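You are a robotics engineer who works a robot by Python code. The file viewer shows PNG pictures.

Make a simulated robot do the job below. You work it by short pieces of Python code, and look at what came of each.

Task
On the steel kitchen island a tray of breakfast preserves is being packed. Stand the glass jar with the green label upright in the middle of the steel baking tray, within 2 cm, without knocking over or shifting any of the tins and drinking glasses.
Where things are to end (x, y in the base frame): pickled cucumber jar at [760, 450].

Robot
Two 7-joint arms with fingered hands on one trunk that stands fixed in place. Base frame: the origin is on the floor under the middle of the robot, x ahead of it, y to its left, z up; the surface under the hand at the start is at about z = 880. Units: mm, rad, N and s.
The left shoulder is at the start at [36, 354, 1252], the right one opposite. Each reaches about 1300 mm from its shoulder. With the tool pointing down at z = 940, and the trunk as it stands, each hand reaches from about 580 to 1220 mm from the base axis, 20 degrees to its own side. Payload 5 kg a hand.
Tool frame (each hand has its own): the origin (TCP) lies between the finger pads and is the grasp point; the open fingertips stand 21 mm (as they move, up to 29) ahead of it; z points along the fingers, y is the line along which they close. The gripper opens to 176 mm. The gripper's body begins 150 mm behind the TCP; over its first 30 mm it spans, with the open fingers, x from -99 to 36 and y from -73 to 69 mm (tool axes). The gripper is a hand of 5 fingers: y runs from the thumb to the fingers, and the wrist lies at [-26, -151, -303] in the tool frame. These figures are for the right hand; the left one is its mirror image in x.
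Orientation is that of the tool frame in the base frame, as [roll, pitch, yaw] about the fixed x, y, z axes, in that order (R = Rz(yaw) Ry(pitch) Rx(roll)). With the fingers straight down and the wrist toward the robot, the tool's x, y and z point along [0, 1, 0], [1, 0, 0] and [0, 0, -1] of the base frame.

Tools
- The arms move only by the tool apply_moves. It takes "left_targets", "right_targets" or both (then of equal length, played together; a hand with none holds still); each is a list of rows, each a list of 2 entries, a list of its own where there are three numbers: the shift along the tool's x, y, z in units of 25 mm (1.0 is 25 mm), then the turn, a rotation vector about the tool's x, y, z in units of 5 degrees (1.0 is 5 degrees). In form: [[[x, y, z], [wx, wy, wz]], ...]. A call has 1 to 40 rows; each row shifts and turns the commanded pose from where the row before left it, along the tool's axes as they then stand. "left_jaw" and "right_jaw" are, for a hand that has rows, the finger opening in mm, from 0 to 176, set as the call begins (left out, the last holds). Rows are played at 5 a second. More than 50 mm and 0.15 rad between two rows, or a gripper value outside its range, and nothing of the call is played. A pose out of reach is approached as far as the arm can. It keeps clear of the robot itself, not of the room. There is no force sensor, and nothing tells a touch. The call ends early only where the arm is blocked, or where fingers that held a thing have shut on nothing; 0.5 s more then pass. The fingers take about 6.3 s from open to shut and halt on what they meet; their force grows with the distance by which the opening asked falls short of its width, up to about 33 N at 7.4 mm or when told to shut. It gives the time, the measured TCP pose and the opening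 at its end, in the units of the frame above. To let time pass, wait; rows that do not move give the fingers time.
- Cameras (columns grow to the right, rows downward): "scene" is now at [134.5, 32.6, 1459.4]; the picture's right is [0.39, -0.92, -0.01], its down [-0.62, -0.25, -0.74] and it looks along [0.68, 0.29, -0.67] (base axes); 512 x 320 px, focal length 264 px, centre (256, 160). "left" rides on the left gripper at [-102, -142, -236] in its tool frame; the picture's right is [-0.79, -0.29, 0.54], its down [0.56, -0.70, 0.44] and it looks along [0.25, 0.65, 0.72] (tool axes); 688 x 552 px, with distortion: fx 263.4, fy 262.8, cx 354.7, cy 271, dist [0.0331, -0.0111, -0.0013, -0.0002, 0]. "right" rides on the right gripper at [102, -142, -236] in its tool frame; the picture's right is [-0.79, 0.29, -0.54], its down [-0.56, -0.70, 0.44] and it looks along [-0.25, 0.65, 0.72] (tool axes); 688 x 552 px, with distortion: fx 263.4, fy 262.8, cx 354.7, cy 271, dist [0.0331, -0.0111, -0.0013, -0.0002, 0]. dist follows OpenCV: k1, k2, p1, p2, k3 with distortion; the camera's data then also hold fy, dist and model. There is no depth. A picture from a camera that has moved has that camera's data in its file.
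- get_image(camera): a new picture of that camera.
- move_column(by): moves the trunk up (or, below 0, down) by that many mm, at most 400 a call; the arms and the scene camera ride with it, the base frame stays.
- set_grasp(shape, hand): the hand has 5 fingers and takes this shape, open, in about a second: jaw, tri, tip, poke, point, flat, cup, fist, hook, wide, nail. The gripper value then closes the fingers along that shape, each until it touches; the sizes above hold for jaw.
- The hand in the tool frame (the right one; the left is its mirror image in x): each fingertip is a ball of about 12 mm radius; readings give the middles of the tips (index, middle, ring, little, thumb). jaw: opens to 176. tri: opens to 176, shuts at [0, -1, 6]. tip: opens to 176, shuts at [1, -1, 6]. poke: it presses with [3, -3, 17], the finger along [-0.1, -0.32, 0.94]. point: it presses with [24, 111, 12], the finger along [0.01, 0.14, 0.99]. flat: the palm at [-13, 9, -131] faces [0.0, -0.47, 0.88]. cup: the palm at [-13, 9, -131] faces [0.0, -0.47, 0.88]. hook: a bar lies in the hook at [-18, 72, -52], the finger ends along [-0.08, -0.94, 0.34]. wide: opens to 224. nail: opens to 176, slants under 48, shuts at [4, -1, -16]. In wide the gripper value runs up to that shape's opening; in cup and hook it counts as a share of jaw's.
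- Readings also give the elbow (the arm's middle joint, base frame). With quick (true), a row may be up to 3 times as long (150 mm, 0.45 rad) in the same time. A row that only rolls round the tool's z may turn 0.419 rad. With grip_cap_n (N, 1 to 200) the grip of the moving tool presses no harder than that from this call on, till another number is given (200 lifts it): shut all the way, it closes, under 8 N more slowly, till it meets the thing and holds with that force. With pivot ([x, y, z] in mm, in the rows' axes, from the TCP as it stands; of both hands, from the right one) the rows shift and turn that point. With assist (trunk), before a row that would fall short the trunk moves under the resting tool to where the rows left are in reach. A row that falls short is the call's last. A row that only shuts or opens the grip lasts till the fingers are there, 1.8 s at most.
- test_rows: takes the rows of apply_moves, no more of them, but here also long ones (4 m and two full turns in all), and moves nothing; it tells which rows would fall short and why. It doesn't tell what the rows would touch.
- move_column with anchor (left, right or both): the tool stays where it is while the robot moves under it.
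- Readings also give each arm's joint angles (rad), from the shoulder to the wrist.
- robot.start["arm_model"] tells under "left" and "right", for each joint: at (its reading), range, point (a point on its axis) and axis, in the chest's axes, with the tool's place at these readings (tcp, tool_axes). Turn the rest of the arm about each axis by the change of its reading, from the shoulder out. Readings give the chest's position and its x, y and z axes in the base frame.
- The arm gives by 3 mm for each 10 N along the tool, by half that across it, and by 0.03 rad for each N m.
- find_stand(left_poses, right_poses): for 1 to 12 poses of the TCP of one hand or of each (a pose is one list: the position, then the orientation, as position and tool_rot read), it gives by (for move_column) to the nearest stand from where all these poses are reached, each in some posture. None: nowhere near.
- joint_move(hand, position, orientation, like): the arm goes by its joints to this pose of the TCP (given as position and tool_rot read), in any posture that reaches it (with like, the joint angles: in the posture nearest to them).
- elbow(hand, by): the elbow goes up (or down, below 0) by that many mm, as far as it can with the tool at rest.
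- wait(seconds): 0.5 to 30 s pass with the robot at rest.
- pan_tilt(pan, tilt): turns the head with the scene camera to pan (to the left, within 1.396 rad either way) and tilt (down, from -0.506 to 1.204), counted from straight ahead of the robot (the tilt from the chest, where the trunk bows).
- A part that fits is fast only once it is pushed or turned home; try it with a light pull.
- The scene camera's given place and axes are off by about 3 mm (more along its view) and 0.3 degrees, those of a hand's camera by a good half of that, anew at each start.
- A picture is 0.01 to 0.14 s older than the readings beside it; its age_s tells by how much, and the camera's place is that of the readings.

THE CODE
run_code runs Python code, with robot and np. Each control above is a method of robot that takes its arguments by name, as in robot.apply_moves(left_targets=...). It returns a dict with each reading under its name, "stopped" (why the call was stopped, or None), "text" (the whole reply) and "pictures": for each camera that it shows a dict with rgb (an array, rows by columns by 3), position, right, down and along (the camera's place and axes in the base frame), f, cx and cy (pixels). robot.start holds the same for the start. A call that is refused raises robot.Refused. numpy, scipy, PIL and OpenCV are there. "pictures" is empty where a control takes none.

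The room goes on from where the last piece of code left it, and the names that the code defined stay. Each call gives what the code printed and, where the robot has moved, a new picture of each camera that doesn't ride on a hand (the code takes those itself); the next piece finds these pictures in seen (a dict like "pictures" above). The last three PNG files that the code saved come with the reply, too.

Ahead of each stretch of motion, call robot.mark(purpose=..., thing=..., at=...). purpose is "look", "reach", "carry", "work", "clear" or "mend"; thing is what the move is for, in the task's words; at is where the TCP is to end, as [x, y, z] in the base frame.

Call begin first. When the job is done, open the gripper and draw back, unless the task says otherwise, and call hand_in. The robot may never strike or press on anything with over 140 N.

Request:
begin()

```text
The code runs in /workdir/runs/start0.
t: 0.0
left_position: [618.4, 681.7, 1174.7]
left_tool_rot: [-3.14, -0.004, 1.569]
left_width: 175.7
left_shape: jaw
left_fingertips: [[-11.7, 100.0, 6.1], [18.8, 99.9, 6.5], [48.2, 100.9, -0.3], [74.6, 98.0, -32.0], [0.0, -100.9, 4.5]]
left_joint angles: [0.642, 1.337, 0.112, 1.979, 1.365, -1.689, 0.37]
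left_elbow: [129.3, 838.6, 1179.0]
right_position: [761.7, -60.3, 1113.2]
right_tool_rot: [3.141, 0.0, 1.569]
right_width: 175.3
right_shape: jaw
right_fingertips: [[10.8, 99.8, 6.3], [-18.5, 99.7, 6.9], [-48.5, 101.2, -0.5], [-74.8, 97.7, -31.3], [0.2, -101.3, 4.0]]
right_joint angles: [1.374, 0.248, -0.887, 1.843, 0.714, -2.016, 1.066]
right_elbow: [516.0, -447.8, 1145.6]
trunk travel left (down, up): [-411.0, 390.0]
chest position: [33.3, 0.5, 1253.3]
chest axes: [[0.9969, -0.0003, -0.0787], [0.0003, 1.0, -0.0001], [0.0787, 0.0001, 0.9969]]
head pan, tilt: [0.396, 0.719]
at 0 s; pictures: scene
```

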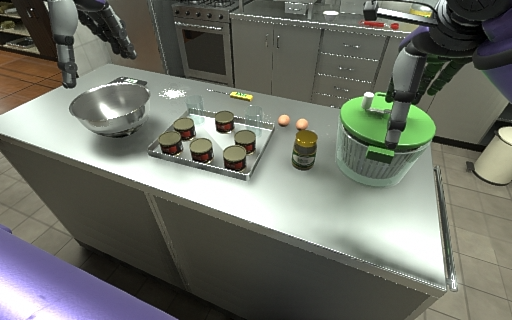

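```python
from PIL import Image
import cv2
print(robot.start.keys())
print(robot.start['arm_model'])
P={}
for c in ['scene','left','right']:
    r=robot.get_image(camera=c)
    p=r['pictures'][c]
    P[c]=p
    print(c,{k:v for k,v in p.items() if k!='rgb'})
im=Image.fromarray(P['scene']['rgb'])
im.crop((130,70,350,200)).resize((1320,780),Image.LANCZOS).save('s.png')
Image.fromarray(P['left']['rgb']).resize((1376,1104),Image.LANCZOS).save('l.png')
Image.fromarray(P['right']['rgb']).resize((1376,1104),Image.LANCZOS).save('r.png')
```

```text
dict_keys(['stopped', 'text', 't', 'left_position', 'left_tool_rot', 'left_width', 'left_shape', 'left_fingertips', 'left_joint angles', 'left_elbow', 'right_position', 'right_tool_rot', 'right_width', 'right_shape', 'right_fingertips', 'right_joint angles', 'right_elbow', 'trunk travel left (down, up)', 'chest position', 'chest axes', 'head pan, tilt', 'pictures', 'arm_model'])
{'left': {'at': [0.64193, 1.33762, 0.1117, 1.97885, 1.3652, -1.68913, 0.36966], 'range': [[-1.15192, 2.96706], [-0.40143, 2.56563], [-2.56563, 2.56563], [0.03491, 2.51327], [-2.86234, 2.86234], [-2.00713, 2.00713], [-3.00197, 3.00197]], 'point': [[2.0, 268.2, -0.5], [2.0, 354.0, -0.5], [23.2, 499.7, -27.9], [98.9, 840.6, -66.4], [203.6, 820.3, 42.0], [393.4, 706.7, 263.8], [430.4, 706.9, 223.1]], 'axis': [[0.0, -1.0, -0.0001], [0.7923, -0.0001, 0.6101], [-0.141, -0.973, 0.183], [0.6783, -0.2296, -0.698], [-0.606, 0.3626, -0.7081], [-0.2684, -0.9311, -0.2471], [-0.6721, -0.0028, 0.7405]], 'slides': [False, False, False, False, False, False, False], 'tcp': [571.1, 681.6, -24.0], 'tool_axes': [[0.0009, 1.0, 0.0046], [0.9958, -0.0014, 0.0911], [0.0911, 0.0045, -0.9958]]}, 'right': {'at': [1.37288, 0.24749, -0.88715, 1.84359, 0.71384, -2.0162, 1.0657], 'range': [[-1.15192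, 2.96706], [-0.40143, 2.56563], [-2.56563, 2.56563], [0.03491, 2.51327], [-2.86234, 2.86234], [-2.00713, 2.00713], [-3.00197, 3.00197]], 'point': [[2.1, -268.5, -0.6], [2.1, -354.3, -0.6], [144.8, -391.0, -27.1], [489.0, -449.0, -67.4], [530.8, -333.7, 22.5], [541.4, -86.3, 214.4], [578.5, -86.3, 173.7]], 'axis': [[0.0, -1.0, -0.0001], [-0.1825, 0.0001, -0.9832], [0.9532, -0.2449, -0.177], [-0.0106, -0.6125, 0.7904], [0.0341, 0.7897, 0.6125], [0.6463, -0.4849, 0.5892], [0.6732, -0.0011, -0.7394]], 'slides': [False, False, False, False, False, False, False], 'tcp': [719.6, -60.3, -73.0], 'tool_axes': [[0.0015, 1.0, -0.0001], [0.9957, -0.0015, 0.0927], [0.0927, -0.0002, -0.9957]]}}
scene {'position': array([ 134.5,   32.6, 1459.4]), 'right': array([ 0.3854, -0.9228, -0.0054]), 'down': array([-0.6191, -0.2542, -0.7431]), 'along': array([ 0.6843,  0.2897, -0.6692]), 'f': 264.5, 'cx': 256.0, 'cy': 160.0, 'age_s': 0.047}
left {'position': array([ 476.9,  578.6, 1410.8]), 'right': array([-0.2896, -0.7889, -0.542 ]), 'down': array([-0.7019,  0.5601, -0.44  ]), 'along': array([ 0.6507,  0.2529, -0.7159]), 'f': 263.4, 'cx': 354.7, 'cy': 271.0, 'fy': 262.8, 'dist': array([ 0.0331, -0.0111, -0.0013, -0.0002,  0.    ]), 'model': 'radial', 'age_s': 0.036}
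right {'position': array([ 621. ,   41.3, 1348.2]), 'right': array([ 0.2857, -0.7914,  0.5404]), 'down': array([-0.7036, -0.5561, -0.4424]), 'along': array([ 0.6507, -0.2538, -0.7157]), 'f': 263.4, 'cx': 354.7, 'cy': 271.0, 'fy': 262.8, 'dist': array([ 0.0331, -0.0111, -0.0013, -0.0002,  0.    ]), 'model': 'radial', 'age_s': 0.04}
at 0 s; pictures: s.png, l.png, r.png
```

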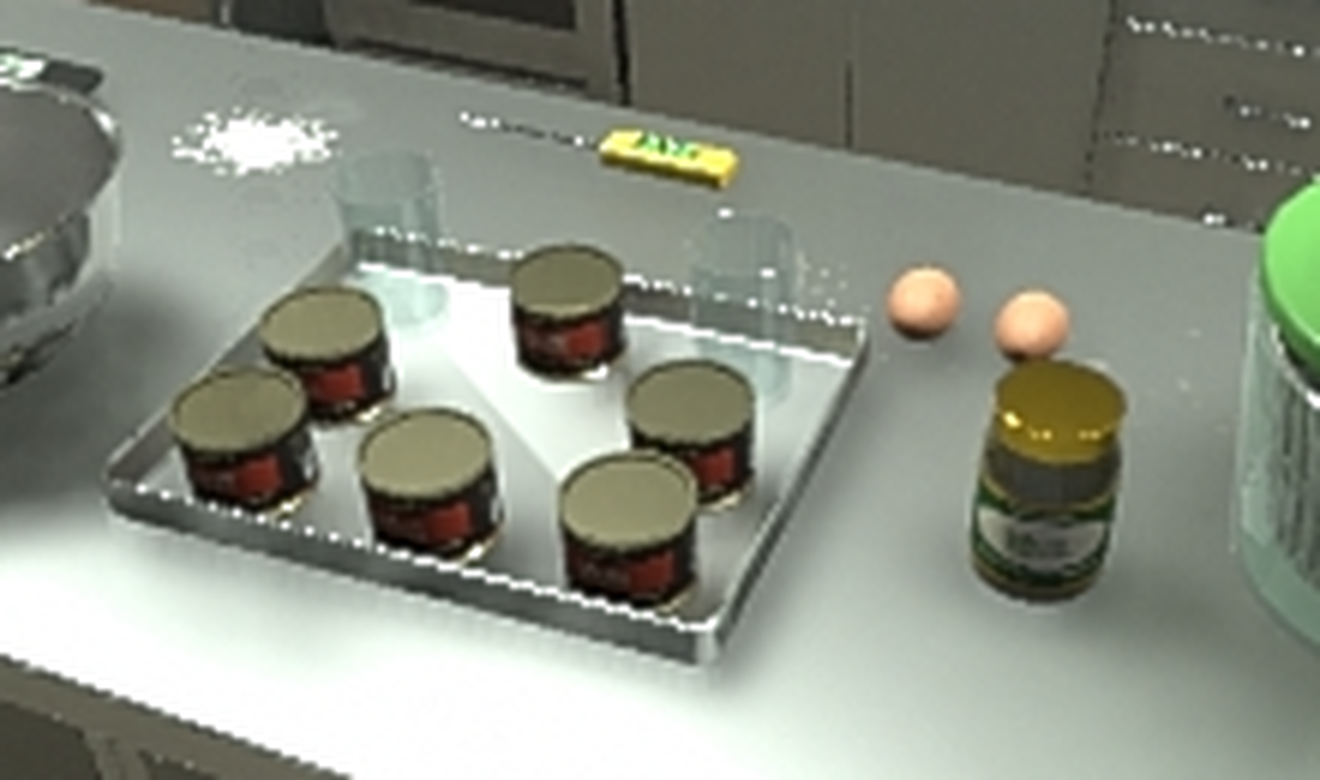

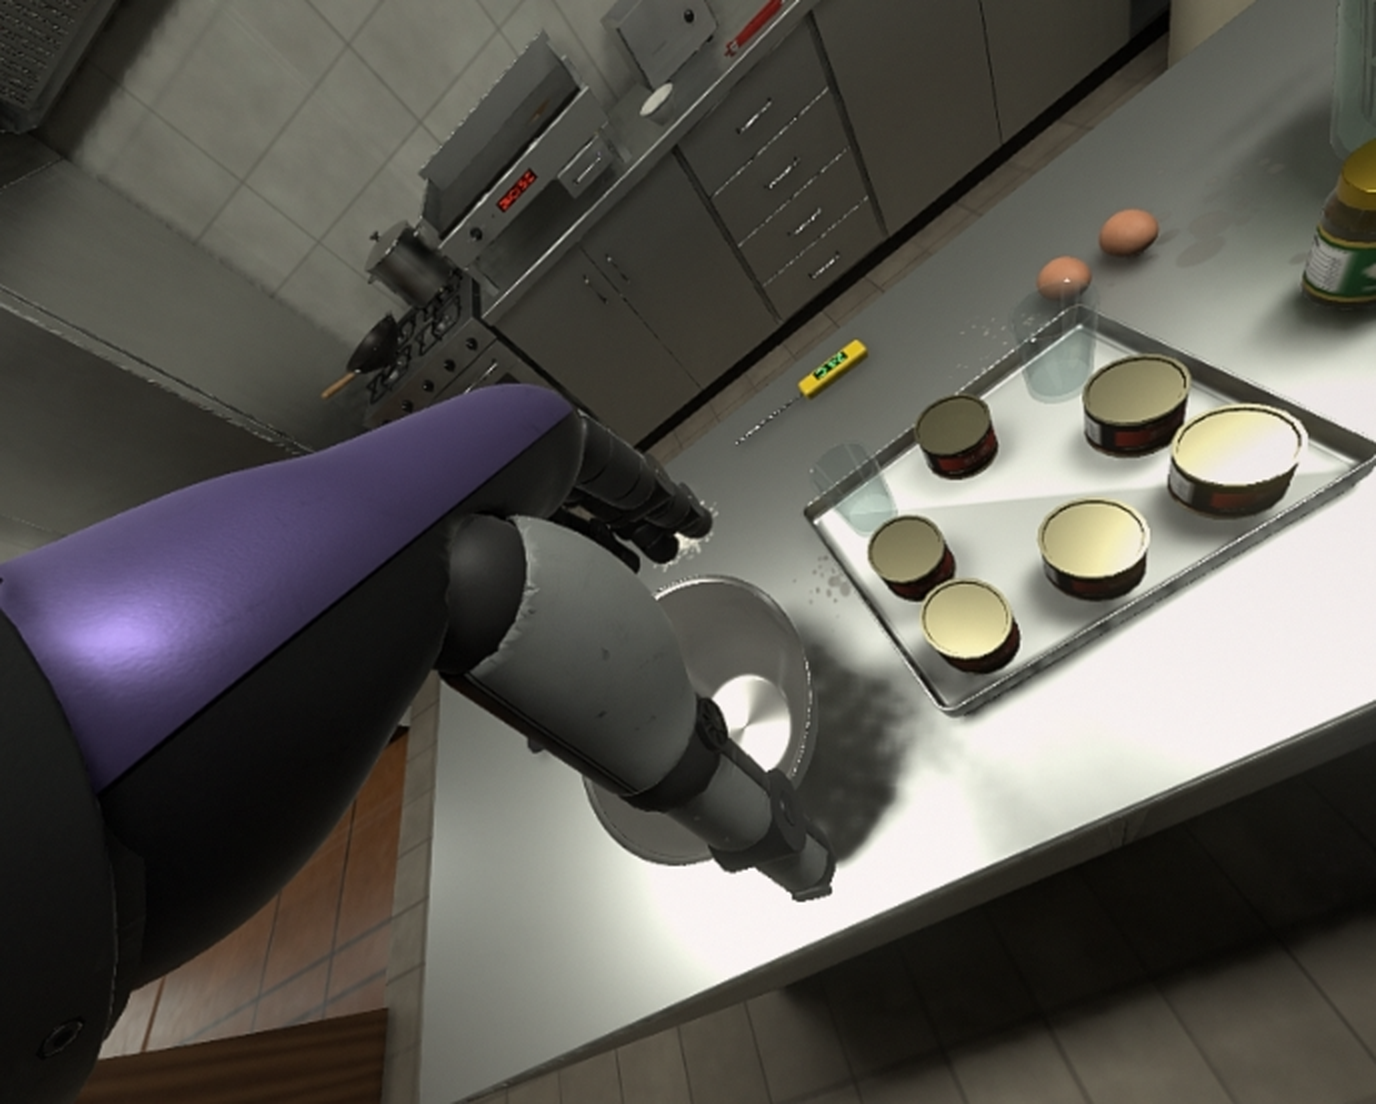

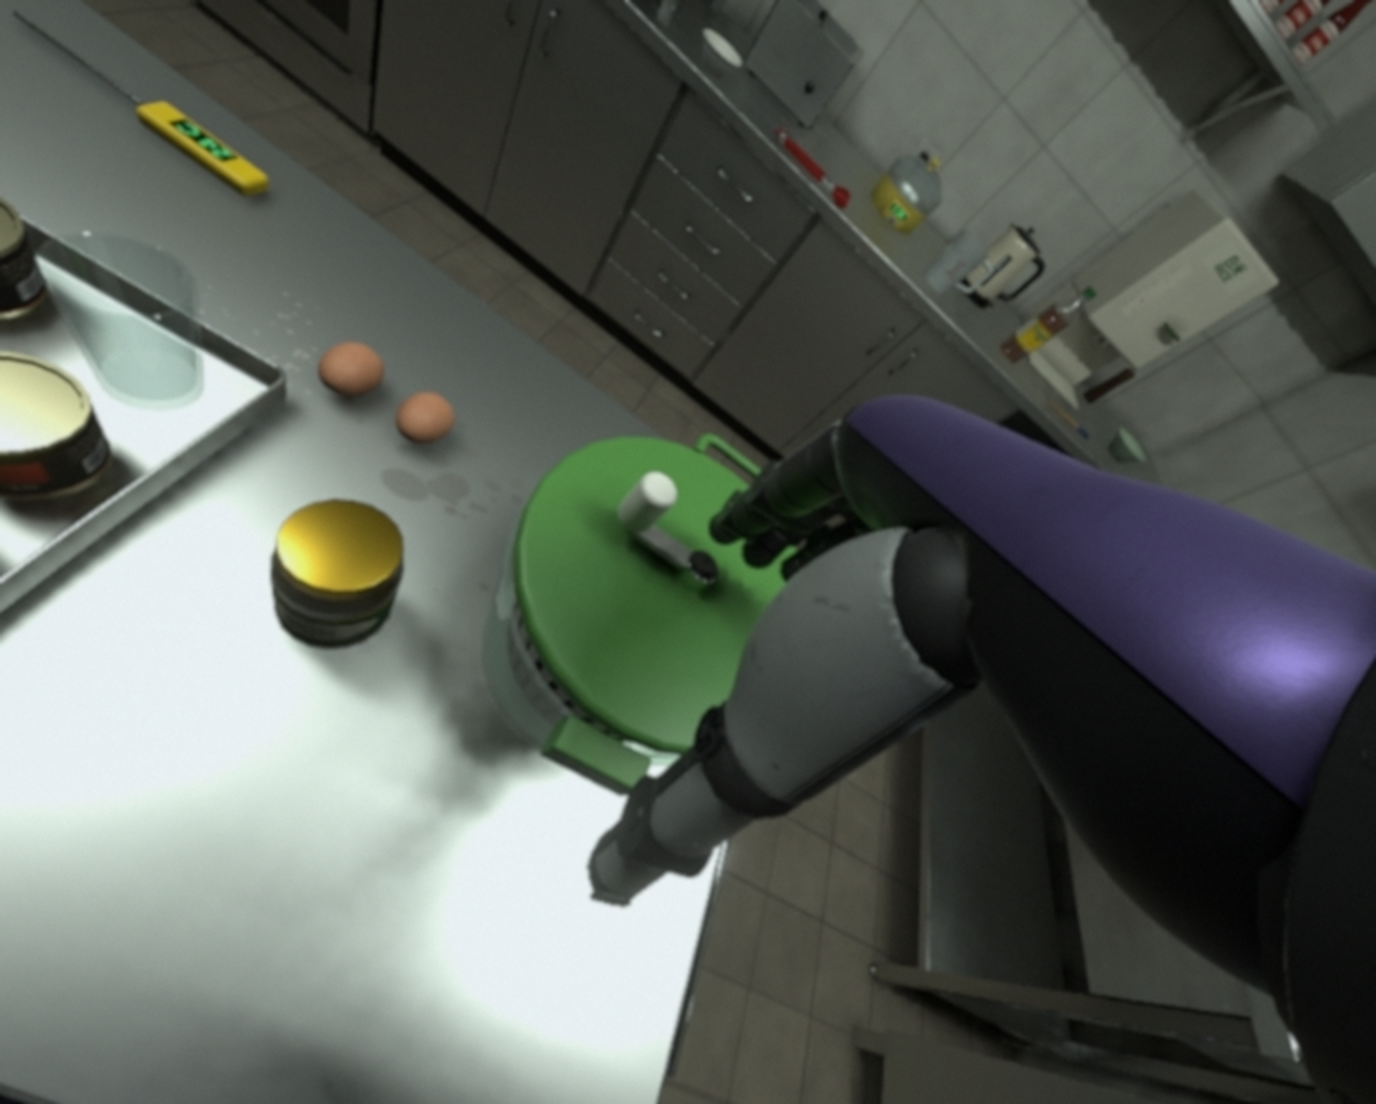

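```python
from scipy.spatial.transform import Rotation as Rot
from scipy.optimize import least_squares
def Kd(p):
    K=np.array([[p['f'],0,p['cx']],[0,p.get('fy',p['f']),p['cy']],[0,0,1]],float)
    return K,np.array(p.get('dist',np.zeros(5)),float)
def Rm(p): return np.stack([p['right'],p['down'],p['along']],1)
def ray(p,u,v):
    K,d=Kd(p)
    x=cv2.undistortPoints(np.array([[[u,v]]],float),K,d)[0,0]
    r=Rm(p)@np.array([x[0],x[1],1]); return r/np.linalg.norm(r)
def onz(p,u,v,z):
    r=ray(p,u,v); return p['position']+r*(z-p['position'][2])/r[2]
def proj(p,X):
    X=np.atleast_2d(np.array(X,float)); K,d=Kd(p)
    c=(X-p['position'])@Rm(p)
    return cv2.projectPoints(c.reshape(-1,1,3),np.zeros(3),np.zeros(3),K,d)[0].reshape(-1,2)
def tri(obs):
    A=np.zeros((3,3));b=np.zeros(3)
    for p,u,v in obs:
        r=ray(p,u,v);M=np.eye(3)-np.outer(r,r);A+=M;b+=M@p['position']
    X=np.linalg.solve(A,b)
    return X.round(1),[ (proj(p,X)[0]-[u,v]).round(1) for p,u,v in obs]
S=lambda x,y:(P['scene'],130+x/6,70+y/6)
L=lambda x,y:(P['left'],x/2,y/2)
R_=lambda x,y:(P['right'],x/2,y/2)
print('egg1',tri([S(924,302),L(1064,277),R_(351,367)]))
print('egg2',tri([S(1032,325),L(1129,232),R_(425,416)]))
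print('lid',tri([S(1061,398),R_(340,545)]))
print('tray FR top',tri([S(866,320),L(1078,306),R_(284,373)]))
print('tray FL top',tri([S(352,229),L(805,511)]))
print('tray NL top',tri([S(104,480),L(950,712)]))
print('tray NR top',tri([S(712,630),L(1382,450)]))
for n,s,l in [('far',(567,281),(953,425)),('left',(322,324),(907,549)),('nl',(239,410),(967,620)),('near',(427,453),(1093,538)),('nr',(628,500),(1238,444)),('right',(690,402),(1137,391))]:
    print(n,tri([S(*s),L(*l)]))
print('glassL top',tri([S(383,178),L(838,467)]),'bot',tri([S(405,305),L(872,510)]))
print('glassR top',tri([S(745,243),L(1056,312),R_(125,275)]),'bot',tri([S(745,378),L(1058,378),R_(153,374)]))
def crop(p,box,k,name):
    Image.fromarray(p['rgb']).crop(box).resize(((box[2]-box[0])*k,(box[3]-box[1])*k),Image.BICUBIC).save(name)
crop(P['scene'],(280,120,330,180),16,'a.png')
crop(P['right'],(120,235,220,335),10,'b.png')
crop(P['left'],(628,60,688,165),10,'c.png')
```

```text
egg1 (array([948.2, 259.4, 906.3]), [array([ 0.6, -0.4]), array([0.3, 1.2]), array([-0.4, -0.6])])
egg2 (array([947.5, 190.1, 906.5]), [array([ 0.5, -0.2]), array([0.1, 0.7]), array([-0.6, -0.5])])
lid (array([768.8, 137.4, 988.7]), [array([0.2, 0.1]), array([-0.4, -0.3])])
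tray FR top (array([900.2, 280.9, 913.7]), [array([0.6, 0.4]), array([-0.3, -0.2]), array([-1.7, -1.1])])
tray FL top (array([871.8, 627.8, 919. ]), [array([ 0.6, -0.7]), array([0.3, 1.4])])
tray NL top (array([608. , 613.8, 911.4]), [array([ 0.6, -0.4]), array([0.1, 1.4])])
tray NR top (array([631. , 265.3, 908.6]), [array([ 0.4, -0.4]), array([0.2, 1.1])])
far (array([841.3, 452.9, 938.2]), [array([ 0.3, -0.4]), array([0.2, 0.8])])
left (array([746.5, 562.2, 939.2]), [array([ 0.5, -0.5]), array([0.2, 1.2])])
nl (array([659.8, 557.7, 938. ]), [array([ 0.3, -0.2]), array([0.1, 0.7])])
near (array([666.9, 443.5, 938.4]), [array([ 0.4, -0.4]), array([0.2, 1.1])])
nr (array([673.4, 328.9, 939.1]), [array([ 0.6, -0.7]), array([0.4, 1.8])])
right (array([759.2, 334.2, 938.9]), [array([ 0.4, -0.5]), array([0.2, 1.1])])
glassL top (array([839.3, 570.1, 986.1]), [array([ 0.7, -1. ]), array([0.5, 2. ])]) bot (array([833. , 566.1, 899.7]), [array([ 0.7, -0.8]), array([0.4, 1.7])])
glassR top (array([850.3, 337.5, 984.2]), [array([1., 0.]), array([-1.2, -0. ]), array([-3.4, -0.1])]) bot (array([852.1, 339.2, 890.3]), [array([ 0.9, -0.3]), array([-0.2,  1.1]), array([-1.7, -0.5])])
at 0 s; pictures: a.png, b.png, c.png
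```

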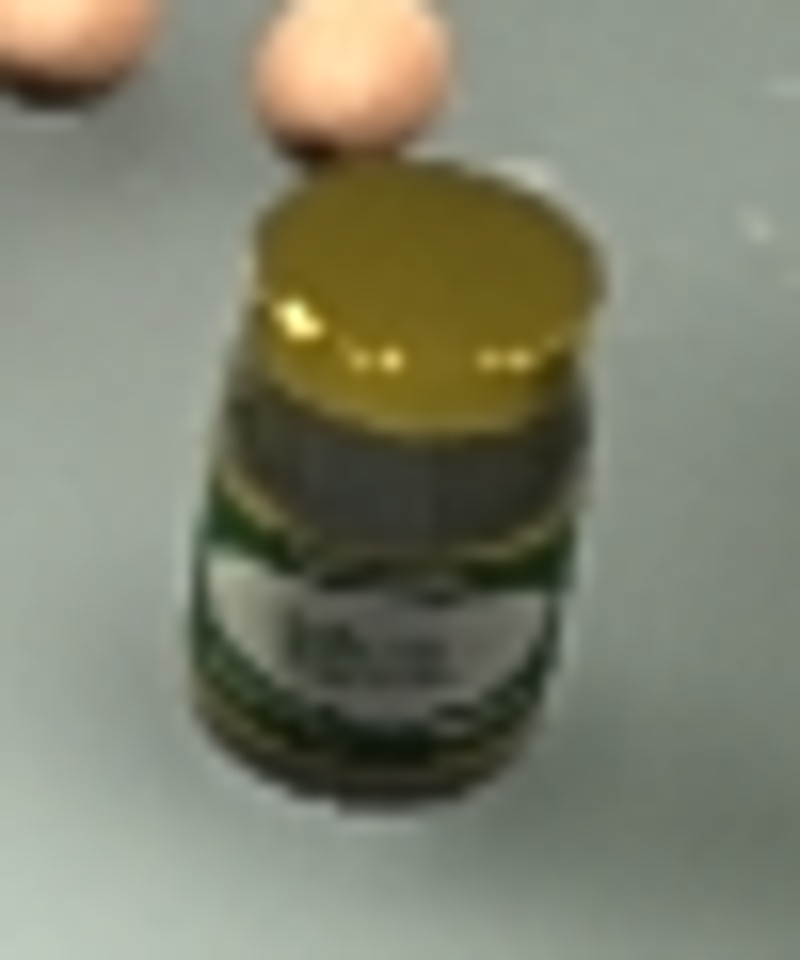

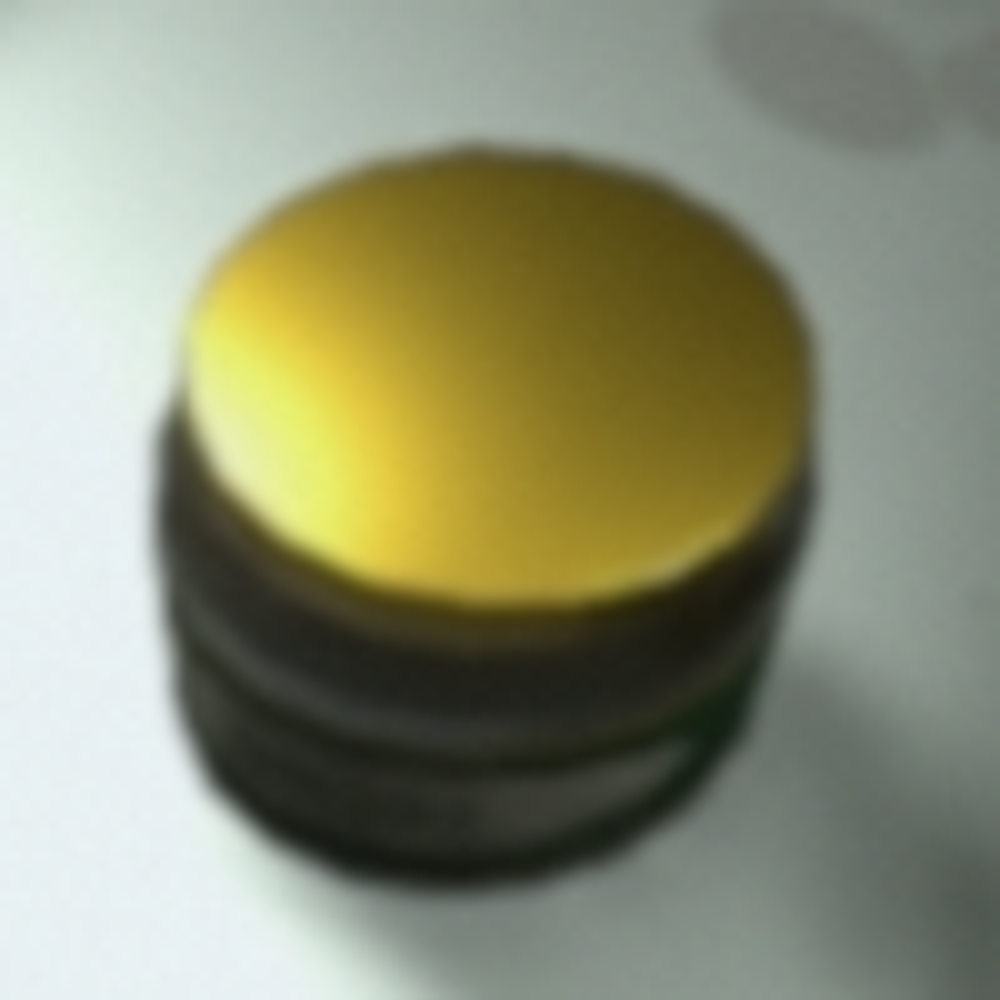

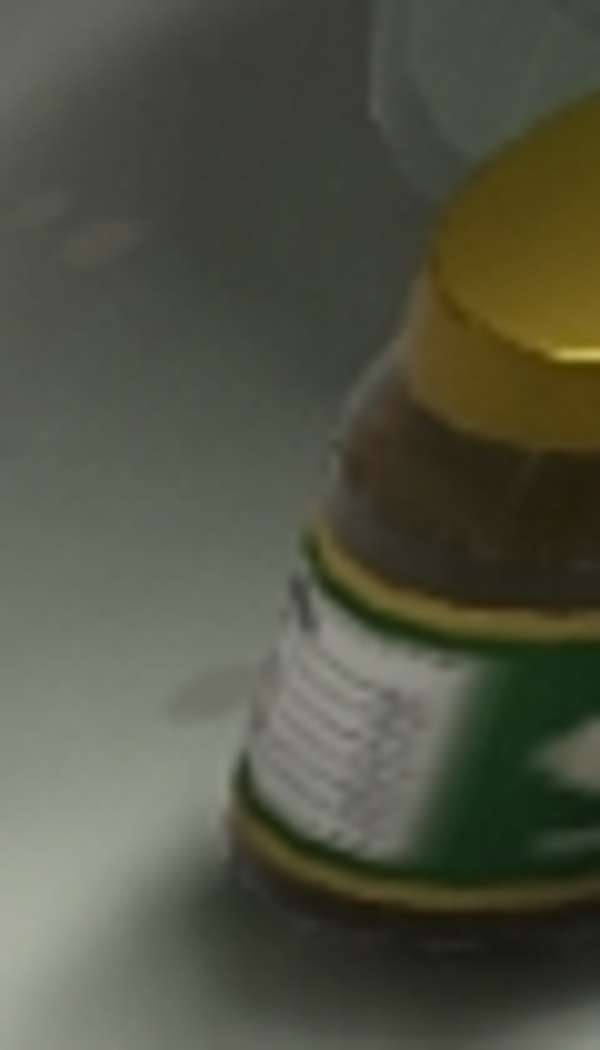

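```python
A_=lambda x,y:(P['scene'],280+x/16,120+y/16)
B_=lambda x,y:(P['right'],120+x/10-.5,235+y/10-.5)
C_=lambda x,y:(P['left'],628+x/10-.5,60+y/10-.5)
lid=[B_(*q) for q in [(480,148),(620,163),(740,225),(810,350),(795,460),(720,545),(620,592),(500,605),(370,580),(260,510),(195,410),(193,320),(250,225),(360,168)]]
lid+=[A_(*q) for q in [(255,255),(290,195),(400,158),(500,180),(585,240),(603,290),(520,362),(390,362),(298,320)]]
lid+=[C_(*q) for q in [(595,90),(520,135),(455,200),(432,260),(470,320),(540,352),(595,358)]]
def res(x):
    return [np.linalg.norm(onz(p,u,v,x[2])[:2]-x[:2])-x[3] for p,u,v in lid]
s=least_squares(res,[769,137,989,35]);print(s.x,np.round(s.fun,1))
jx,jy,jz,rl=s.x
bot=[B_(*q) for q in [(215,780),(330,875),(450,897),(580,870),(680,800)]]+[A_(*q) for q in [(205,740),(280,790),(380,812),(480,790),(530,750)]]+[C_(*q) for q in [(228,855),(290,915),(380,942),(470,950),(560,945)]]
def res2(x):
    return [np.linalg.norm(onz(p,u,v,x[0])[:2]-[jx,jy])-x[1] for p,u,v in bot]
s2=least_squares(res2,[880,38]);print(s2.x,np.round(s2.fun,1))
def circ(c,r,z): 
    a=np.linspace(0,2*np.pi,60);return np.stack([c[0]+r*np.cos(a),c[1]+r*np.sin(a),z+0*a],1)
def overlay(p,box,k,name,curves):
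    im=np.array(Image.fromarray(p['rgb']).crop(box).resize(((box[2]-box[0])*k,(box[3]-box[1])*k),Image.BICUBIC))
    off=.5 if 'dist' in p else 0
    for c in curves:
        q=((proj(p,c)+off-box[:2])*k).astype(np.int32)
        cv2.polylines(im,[q],False,(255,0,255),1)
    Image.fromarray(im).save(name)
cv=[circ((jx,jy),rl,jz),circ((jx,jy),rl,jz-15),circ((jx,jy),38,955),circ((jx,jy),38,886)]
overlay(P['scene'],(280,120,330,180),16,'a.png',cv)
overlay(P['right'],(120,235,220,335),10,'b.png',cv)
overlay(P['left'],(628,60,688,165),10,'c.png',cv)
print('spinner knob',tri([(P['scene'],369,95),R_(657,490)]))
print('spinner handle',tri([(P['scene'],380,151),R_(600,748)]))
print('stain',tri([L(1205,250),R_(408,484)]))
```

```text
[769.57561147 136.07656989 990.50557993  31.53191781] [ 0.2  0.8  0.9 -0.3 -0.3 -0.2 -0.2 -0.6 -1.  -1.5 -1.1 -0.4  0.5  0.2
  2.7  0.1 -1.2 -4.5 -4.1 -1.6  1.9  3.3  3.2  5.   3.9  2.   0.4 -2.
 -2.8 -3.5]
[881.98203101  33.37458665] [-0.3 -0.3 -0.2 -0.6 -1.2  5.2  3.5  2.5  0.7  0.5  1.1 -1.9 -3.3 -3.3
 -2.4]
spinner knob (array([ 846.2,    2.4, 1111.9]), [array([ 0.1, -0. ]), array([-0.2, -0.1])])
spinner handle (array([ 721.6,  -56.3, 1031. ]), [array([-0., -0.]), array([0.1, 0. ])])
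stain (array([888.5, 162. , 886.3]), [array([-0.2, -0.2]), array([-0.2,  0.3])])
at 0 s; pictures: a.png, b.png, c.png
```

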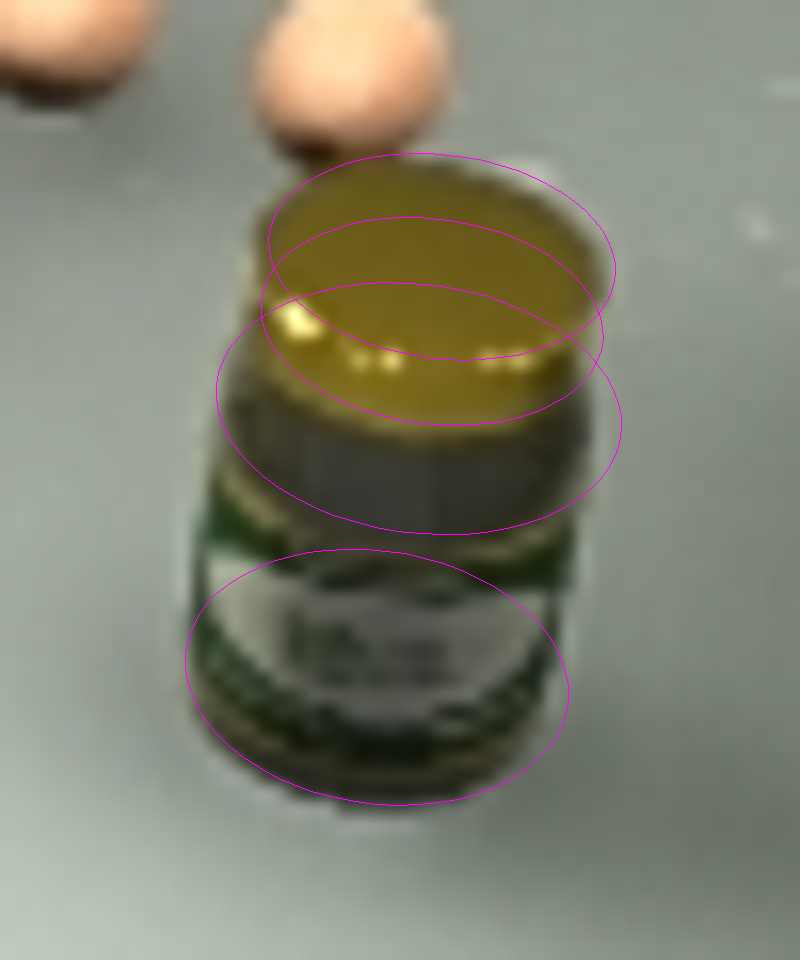

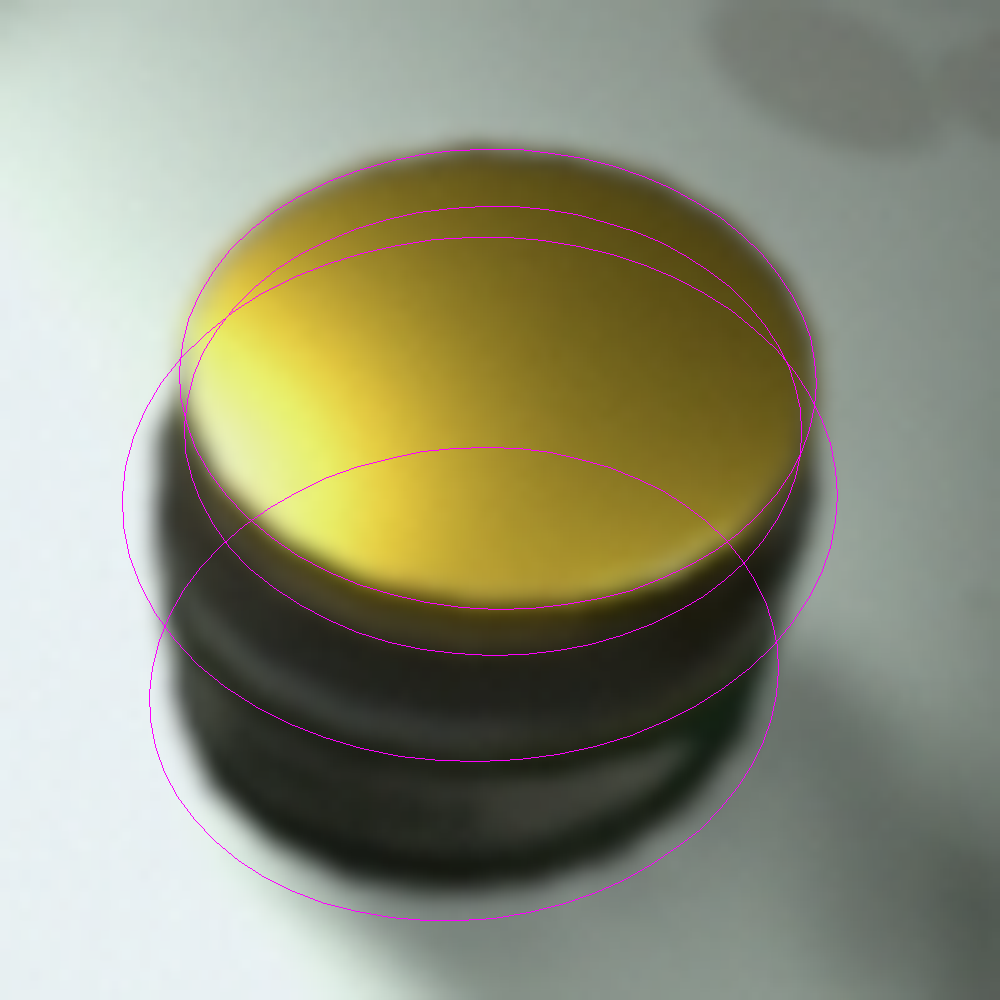

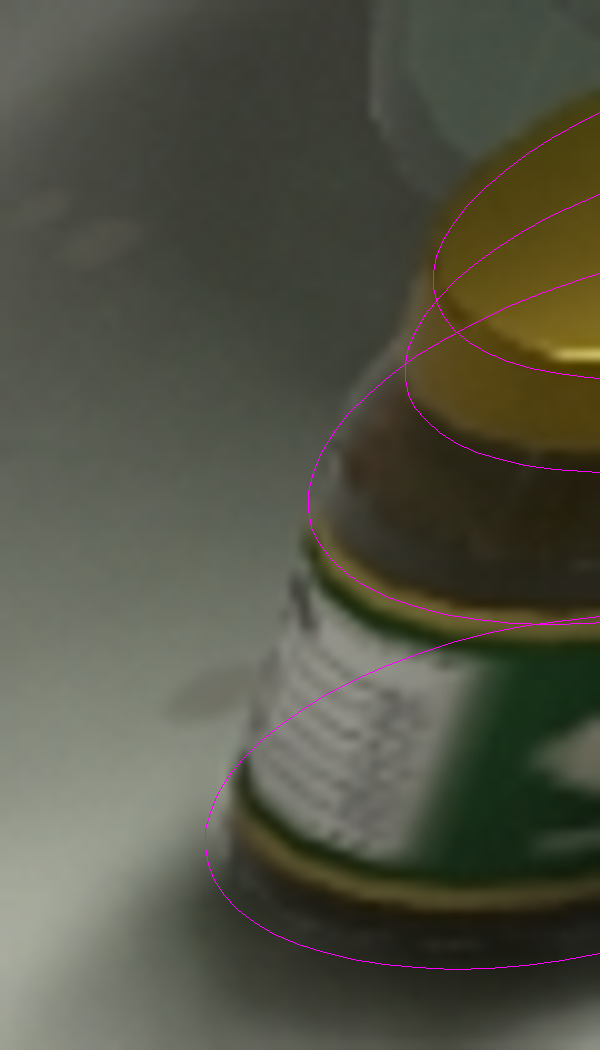

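```python
# spinner lid
sp=[R_(*q) for q in [(640,437),(570,458),(525,510),(517,570),(540,645),(590,710),(660,748)]]+[(P['scene'],*q) for q in [(340,112),(347,101),(436,128),(428,141),(405,148),(355,134),(420,108)]]
s3=least_squares(lambda x:[np.linalg.norm(onz(p,u,v,x[2])[:2]-x[:2])-x[3] for p,u,v in sp],[840,-60,1040,120]);print(s3.x,np.round(s3.fun,1))
def Rdown(deg): return Rot.from_euler('xyz',[np.pi,0,np.pi/2+np.radians(deg)])
def pose(r): return np.array(r['right_position'],float),Rot.from_euler('xyz',r['right_tool_rot'])
def rows_from(p0,R0,poses):
    rows=[]
    for p,R in poses:
        rows.append([(R0.inv().apply(p-p0)/25).tolist(),(np.degrees((R0.inv()*R).as_rotvec())/5).tolist()])
        p0,R0=p,R
    return rows
from math import comb
def bez(ctrl,R0,R1,n,turn=(0,1)):
    ctrl=np.array(ctrl,float);m=len(ctrl)-1;t=np.linspace(0,1,600)
    c=sum(comb(m,i)*((1-t)**(m-i)*t**i)[:,None]*ctrl[i] for i in range(m+1))
    s=np.r_[0,np.cumsum(np.linalg.norm(np.diff(c,axis=0),axis=1))];s/=s[-1]
    out=[];rv=(R0.inv()*R1).as_rotvec()
    for k in range(1,n+1):
        e=.5-.5*np.cos(np.pi*k/n)
        p=np.array([np.interp(e,s,c[:,i]) for i in range(3)])
        out.append((p,R0*Rot.from_rotvec(rv*np.clip((e-turn[0])/(turn[1]-turn[0]),0,1))))
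    return out
YAW=40
RG=Rdown(YAW)
J=np.array([769.5,136.5])
g=np.r_[J,0]+RG.apply([3,0,0])
p0,R0=pose(robot.start)
path1=bez([p0,p0+[-5,0,85],[745,30,1200],[g[0],g[1],1200],[g[0],g[1],1050]],R0,RG,18,(0.1,0.9))
def cyl_d(q,c,r,zt):
    dr=np.linalg.norm(q[:2]-c)-r;dz=q[2]-zt
    return np.hypot(max(dr,0),max(dz,0)) if (dr>0 or dz>0) else max(dr,dz)
def handpts(w):
    h=w/2+12
    pts=[[11,h,17],[-19,h,17],[-48,h,10],[-75,h,-20],[0,-h,15]]
    pts+=[[x,y,-50] for x in(11,-19,-48,-85) for y in (h+15,)]+[[0,-h-10,-50]]
    pts+=[[x,y,-140] for x in(-89,30) for y in(-70,0,70)]
    return np.array(pts,float)
for p,R in path1:
    d=[min(cyl_d(q,c,r,z)-12 for w in(176,140,100) for q in p+R.apply(handpts(w))) for c,r,z in [([846,2],13,1115),(s3.x[:2],s3.x[3]+10,1065),(J,35,991)]]
    print(p.round(),np.round(d))
rows1=rows_from(p0,R0,path1)
T=np.array([755,449.])
full=path1+[(np.r_[g[:2],995],RG),(np.r_[g[:2],1130],RG),(np.r_[T,1130],RG),(np.r_[T,995],RG),(np.r_[T,1130],RG)]
print(robot.test_rows(right_targets=rows_from(p0,R0,full))['text'])
```

```text
[ 855.95399775  -61.00669643 1047.2601744   126.4374948 ] [-2.6 -4.4 -1.1 -0.7 -1.1 -0.4 -0.9  0.9  4.1 -2.6 -3.9  4.   4.2  4.5]
[ 762.  -60. 1116.] [ 26.  22. 180.]
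[ 761.  -60. 1123.] [ 26.  29. 183.]
[ 760.  -58. 1135.] [ 24.  41. 189.]
[ 759.  -52. 1150.] [ 22.  56. 193.]
[ 757.  -39. 1165.] [ 24.  71. 194.]
[ 756.  -19. 1177.] [ 33.  83. 190.]
[ 755.    6. 1184.] [ 40.  90. 182.]
[ 756.   33. 1185.] [ 46.  91. 173.]
[ 758.   61. 1180.] [ 48.  86. 162.]
[ 760.   87. 1168.] [ 57.  77. 148.]
[ 763.  107. 1150.] [ 67.  66. 130.]
[ 765.  122. 1129.] [ 73.  55. 110.]
[ 766.  131. 1108.] [82. 51. 90.]
[ 767.  136. 1088.] [91. 48. 72.]
[ 767.  138. 1072.] [94. 40. 58.]
[ 768.  139. 1060.] [91. 36. 47.]
[ 768.  139. 1052.] [85. 35. 41.]
[ 768.  139. 1050.] [83. 34. 39.]
right hand would fall short: row 21, 22, 23 (row 21: joint 2 at its end (1 is at the shoulder); short by 41.0 mm and 0.0 rad; no clear posture reaches the last pose from here; it does with the tool turned by [0.262, -0.017, 0.0] rad about the base axes; with assist the robot looks for a place from which the rows are in reach)
right fingertips at the last pose, as now bent (base frame): [[824.0, 521.0, 1124.0], [843.0, 498.0, 1123.0], [862.0, 477.0, 1130.0], [877.0, 454.0, 1162.0], [677.0, 384.0, 1126.0]]
at 0 s; pictures: scene
```

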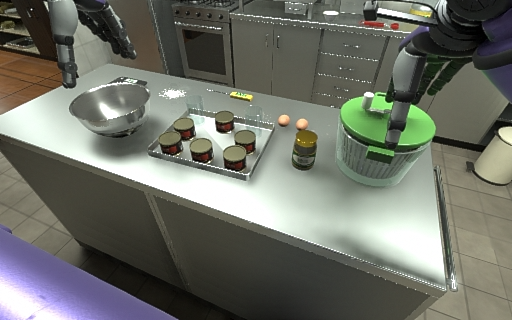

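```python
for yaw in (55,65,75,85,95):
    RG=Rdown(yaw);g=np.r_[J,0]+RG.apply([3,0,0])
    path1=bez([p0,p0+[-5,0,85],[745,30,1200],[g[0],g[1],1200],[g[0],g[1],1050]],R0,RG,18,(0.1,0.9))
    full=path1+[(np.r_[g[:2],985],RG),(np.r_[g[:2],1120],RG),(np.r_[T,1120],RG),(np.r_[T,985],RG),(np.r_[T,1120],RG),(np.r_[T+[0,25],1120],RG)]
    print(yaw,robot.test_rows(right_targets=rows_from(p0,R0,full))['text'])
pl=np.array(robot.start['left_position']);Rl=Rot.from_euler('xyz',robot.start['left_tool_rot'])
for yaw in (-20,-40,-60,-80):
    RG=Rdown(yaw);g=np.r_[J,0]+RG.apply([-3,0,0])
    full=[(np.r_[g[:2],1120],RG),(np.r_[g[:2],985],RG),(np.r_[g[:2],1120],RG),(np.r_[T,1120],RG),(np.r_[T,985],RG),(np.r_[T,1120],RG)]
    print('L',yaw,robot.test_rows(left_targets=rows_from(pl,Rl,full))['text'])
```

```text
55 right hand would fall short: row 21, 22, 23, 24 (row 21: the arm would meet the robot's body; short by 34.0 mm and 0.0 rad; no clear posture reaches the last pose from here; it does with the tool turned by [0.209, -0.157, 0.0] rad about the base axes; with assist the robot looks for a place from which the rows are in reach)
right fingertips at the last pose, as now bent (base frame): [[802.0, 562.0, 1114.0], [827.0, 545.0, 1113.0], [851.0, 529.0, 1120.0], [872.0, 511.0, 1152.0], [696.0, 391.0, 1116.0]]
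65 right hand would fall short: row 21, 22, 23, 24 (row 21: joint 2 at its end (1 is at the shoulder); short by 38.0 mm and 0.0 rad; no clear posture reaches the last pose from here; it does with the tool turned by [0.471, -0.227, 0.0] rad about the base axes; with assist the robot looks for a place from which the rows are in reach)
right fingertips at the last pose, as now bent (base frame): [[786.0, 569.0, 1114.0], [813.0, 556.0, 1113.0], [840.0, 545.0, 1120.0], [863.0, 531.0, 1152.0], [711.0, 382.0, 1116.0]]
75 right hand would fall short: row 21, 22, 23, 24 (row 21: joint 2 at its end (1 is at the shoulder); short by 54.0 mm and 0.0 rad; no clear posture reaches the last pose from here; it does with the tool turned by [0.506, -0.14, 0.0] rad about the base axes; with assist the robot looks for a place from which the rows are in reach)
right fingertips at the last pose, as now bent (base frame): [[769.0, 573.0, 1114.0], [798.0, 566.0, 1113.0], [826.0, 559.0, 1120.0], [852.0, 549.0, 1152.0], [728.0, 376.0, 1116.0]]
85 right hand would fall short: row 21, 22, 23, 24 (row 21: joint 2 at its end (1 is at the shoulder); short by 74.0 mm and 0.0 rad; no clear posture reaches the last pose from here; it does with the tool turned by [0.332, -0.401, 0.0] rad about the base axes; with assist the robot looks for a place from which the rows are in reach)
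right fingertips at the last pose, as now bent (base frame): [[751.0, 574.0, 1114.0], [781.0, 572.0, 1113.0], [810.0, 570.0, 1120.0], [837.0, 565.0, 1152.0], [745.0, 373.0, 1116.0]]
95 right hand would fall short: row 21, 22, 23, 24 (row 21: joint 2 at its end (1 is at the shoulder); short by 104.0 mm and 0.0 rad; no clear posture reaches the last pose from here; it does with the tool turned by [0.401, -0.332, 0.0] rad about the base axes; with assist the robot looks for a place from which the rows are in reach)
right fingertips at the last pose, as now bent (base frame): [[734.0, 572.0, 1114.0], [764.0, 575.0, 1113.0], [793.0, 579.0, 1120.0], [820.0, 578.0, 1152.0], [763.0, 373.0, 1116.0]]
L -20 every row is in reach
left fingertips at the last pose, as now bent (base frame): [[844.0, 405.0, 1116.0], [854.0, 433.0, 1115.0], [865.0, 460.0, 1122.0], [871.0, 486.0, 1154.0], [659.0, 484.0, 1117.0]]
L -40 every row is in reach
left fingertips at the last pose, as now bent (base frame): [[823.0, 377.0, 1116.0], [843.0, 400.0, 1115.0], [862.0, 421.0, 1122.0], [877.0, 444.0, 1154.0], [676.0, 514.0, 1117.0]]
L -60 every row is in reach
left fingertips at the last pose, as now bent (base frame): [[794.0, 357.0, 1116.0], [820.0, 372.0, 1115.0], [846.0, 386.0, 1122.0], [868.0, 402.0, 1154.0], [703.0, 537.0, 1117.0]]
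L -80 every row is in reach
left fingertips at the last pose, as now bent (base frame): [[760.0, 349.0, 1115.0], [790.0, 354.0, 1115.0], [819.0, 358.0, 1122.0], [845.0, 366.0, 1154.0], [736.0, 549.0, 1117.0]]
at 0 s; pictures: scene
```

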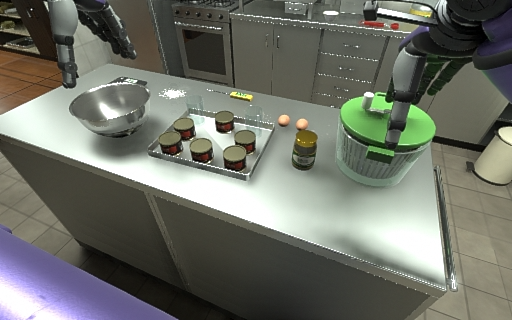

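```python
def tp(p,R,pts): return p+R.apply(np.array(pts,float))
def cross(c,s=20): 
    c=np.array(c,float);return [np.array([c-s*e,c+s*e]) for e in np.eye(3)]
overlay(P['scene'],(330,0,512,200),6,'a.png',cross(P['right']['position'])+[circ(s3.x[:2],s3.x[3],s3.x[2])])
overlay(P['scene'],(20,0,170,100),8,'b.png',[tp(pl,Rl,[[-11,100,6],[-11,100,-50],[-11,100,-100],[-11,50,-100]]),tp(pl,Rl,[[0,-101,4],[0,-101,-50],[0,-50,-50]])])
overlay(P['right'],(200,170,480,420),4,'c.png',[circ(s3.x[:2],s3.x[3],s3.x[2]),tp(p0,R0,[[11,100,6],[11,100,-50],[11,80,-50],[11,100,-50],[11,100,-100],[11,50,-100]])])
def rp(p,R): return list(p)+list(R.as_euler('xyz'))
print(robot.find_stand(right_poses=[rp(np.r_[J,995],Rdown(45)),rp(np.r_[T,995],Rdown(45)),rp(np.r_[T,1110],Rdown(45))])['text'])
```

```text
by: None
at 0 s; pictures: scene, a.png, b.png, c.png
```

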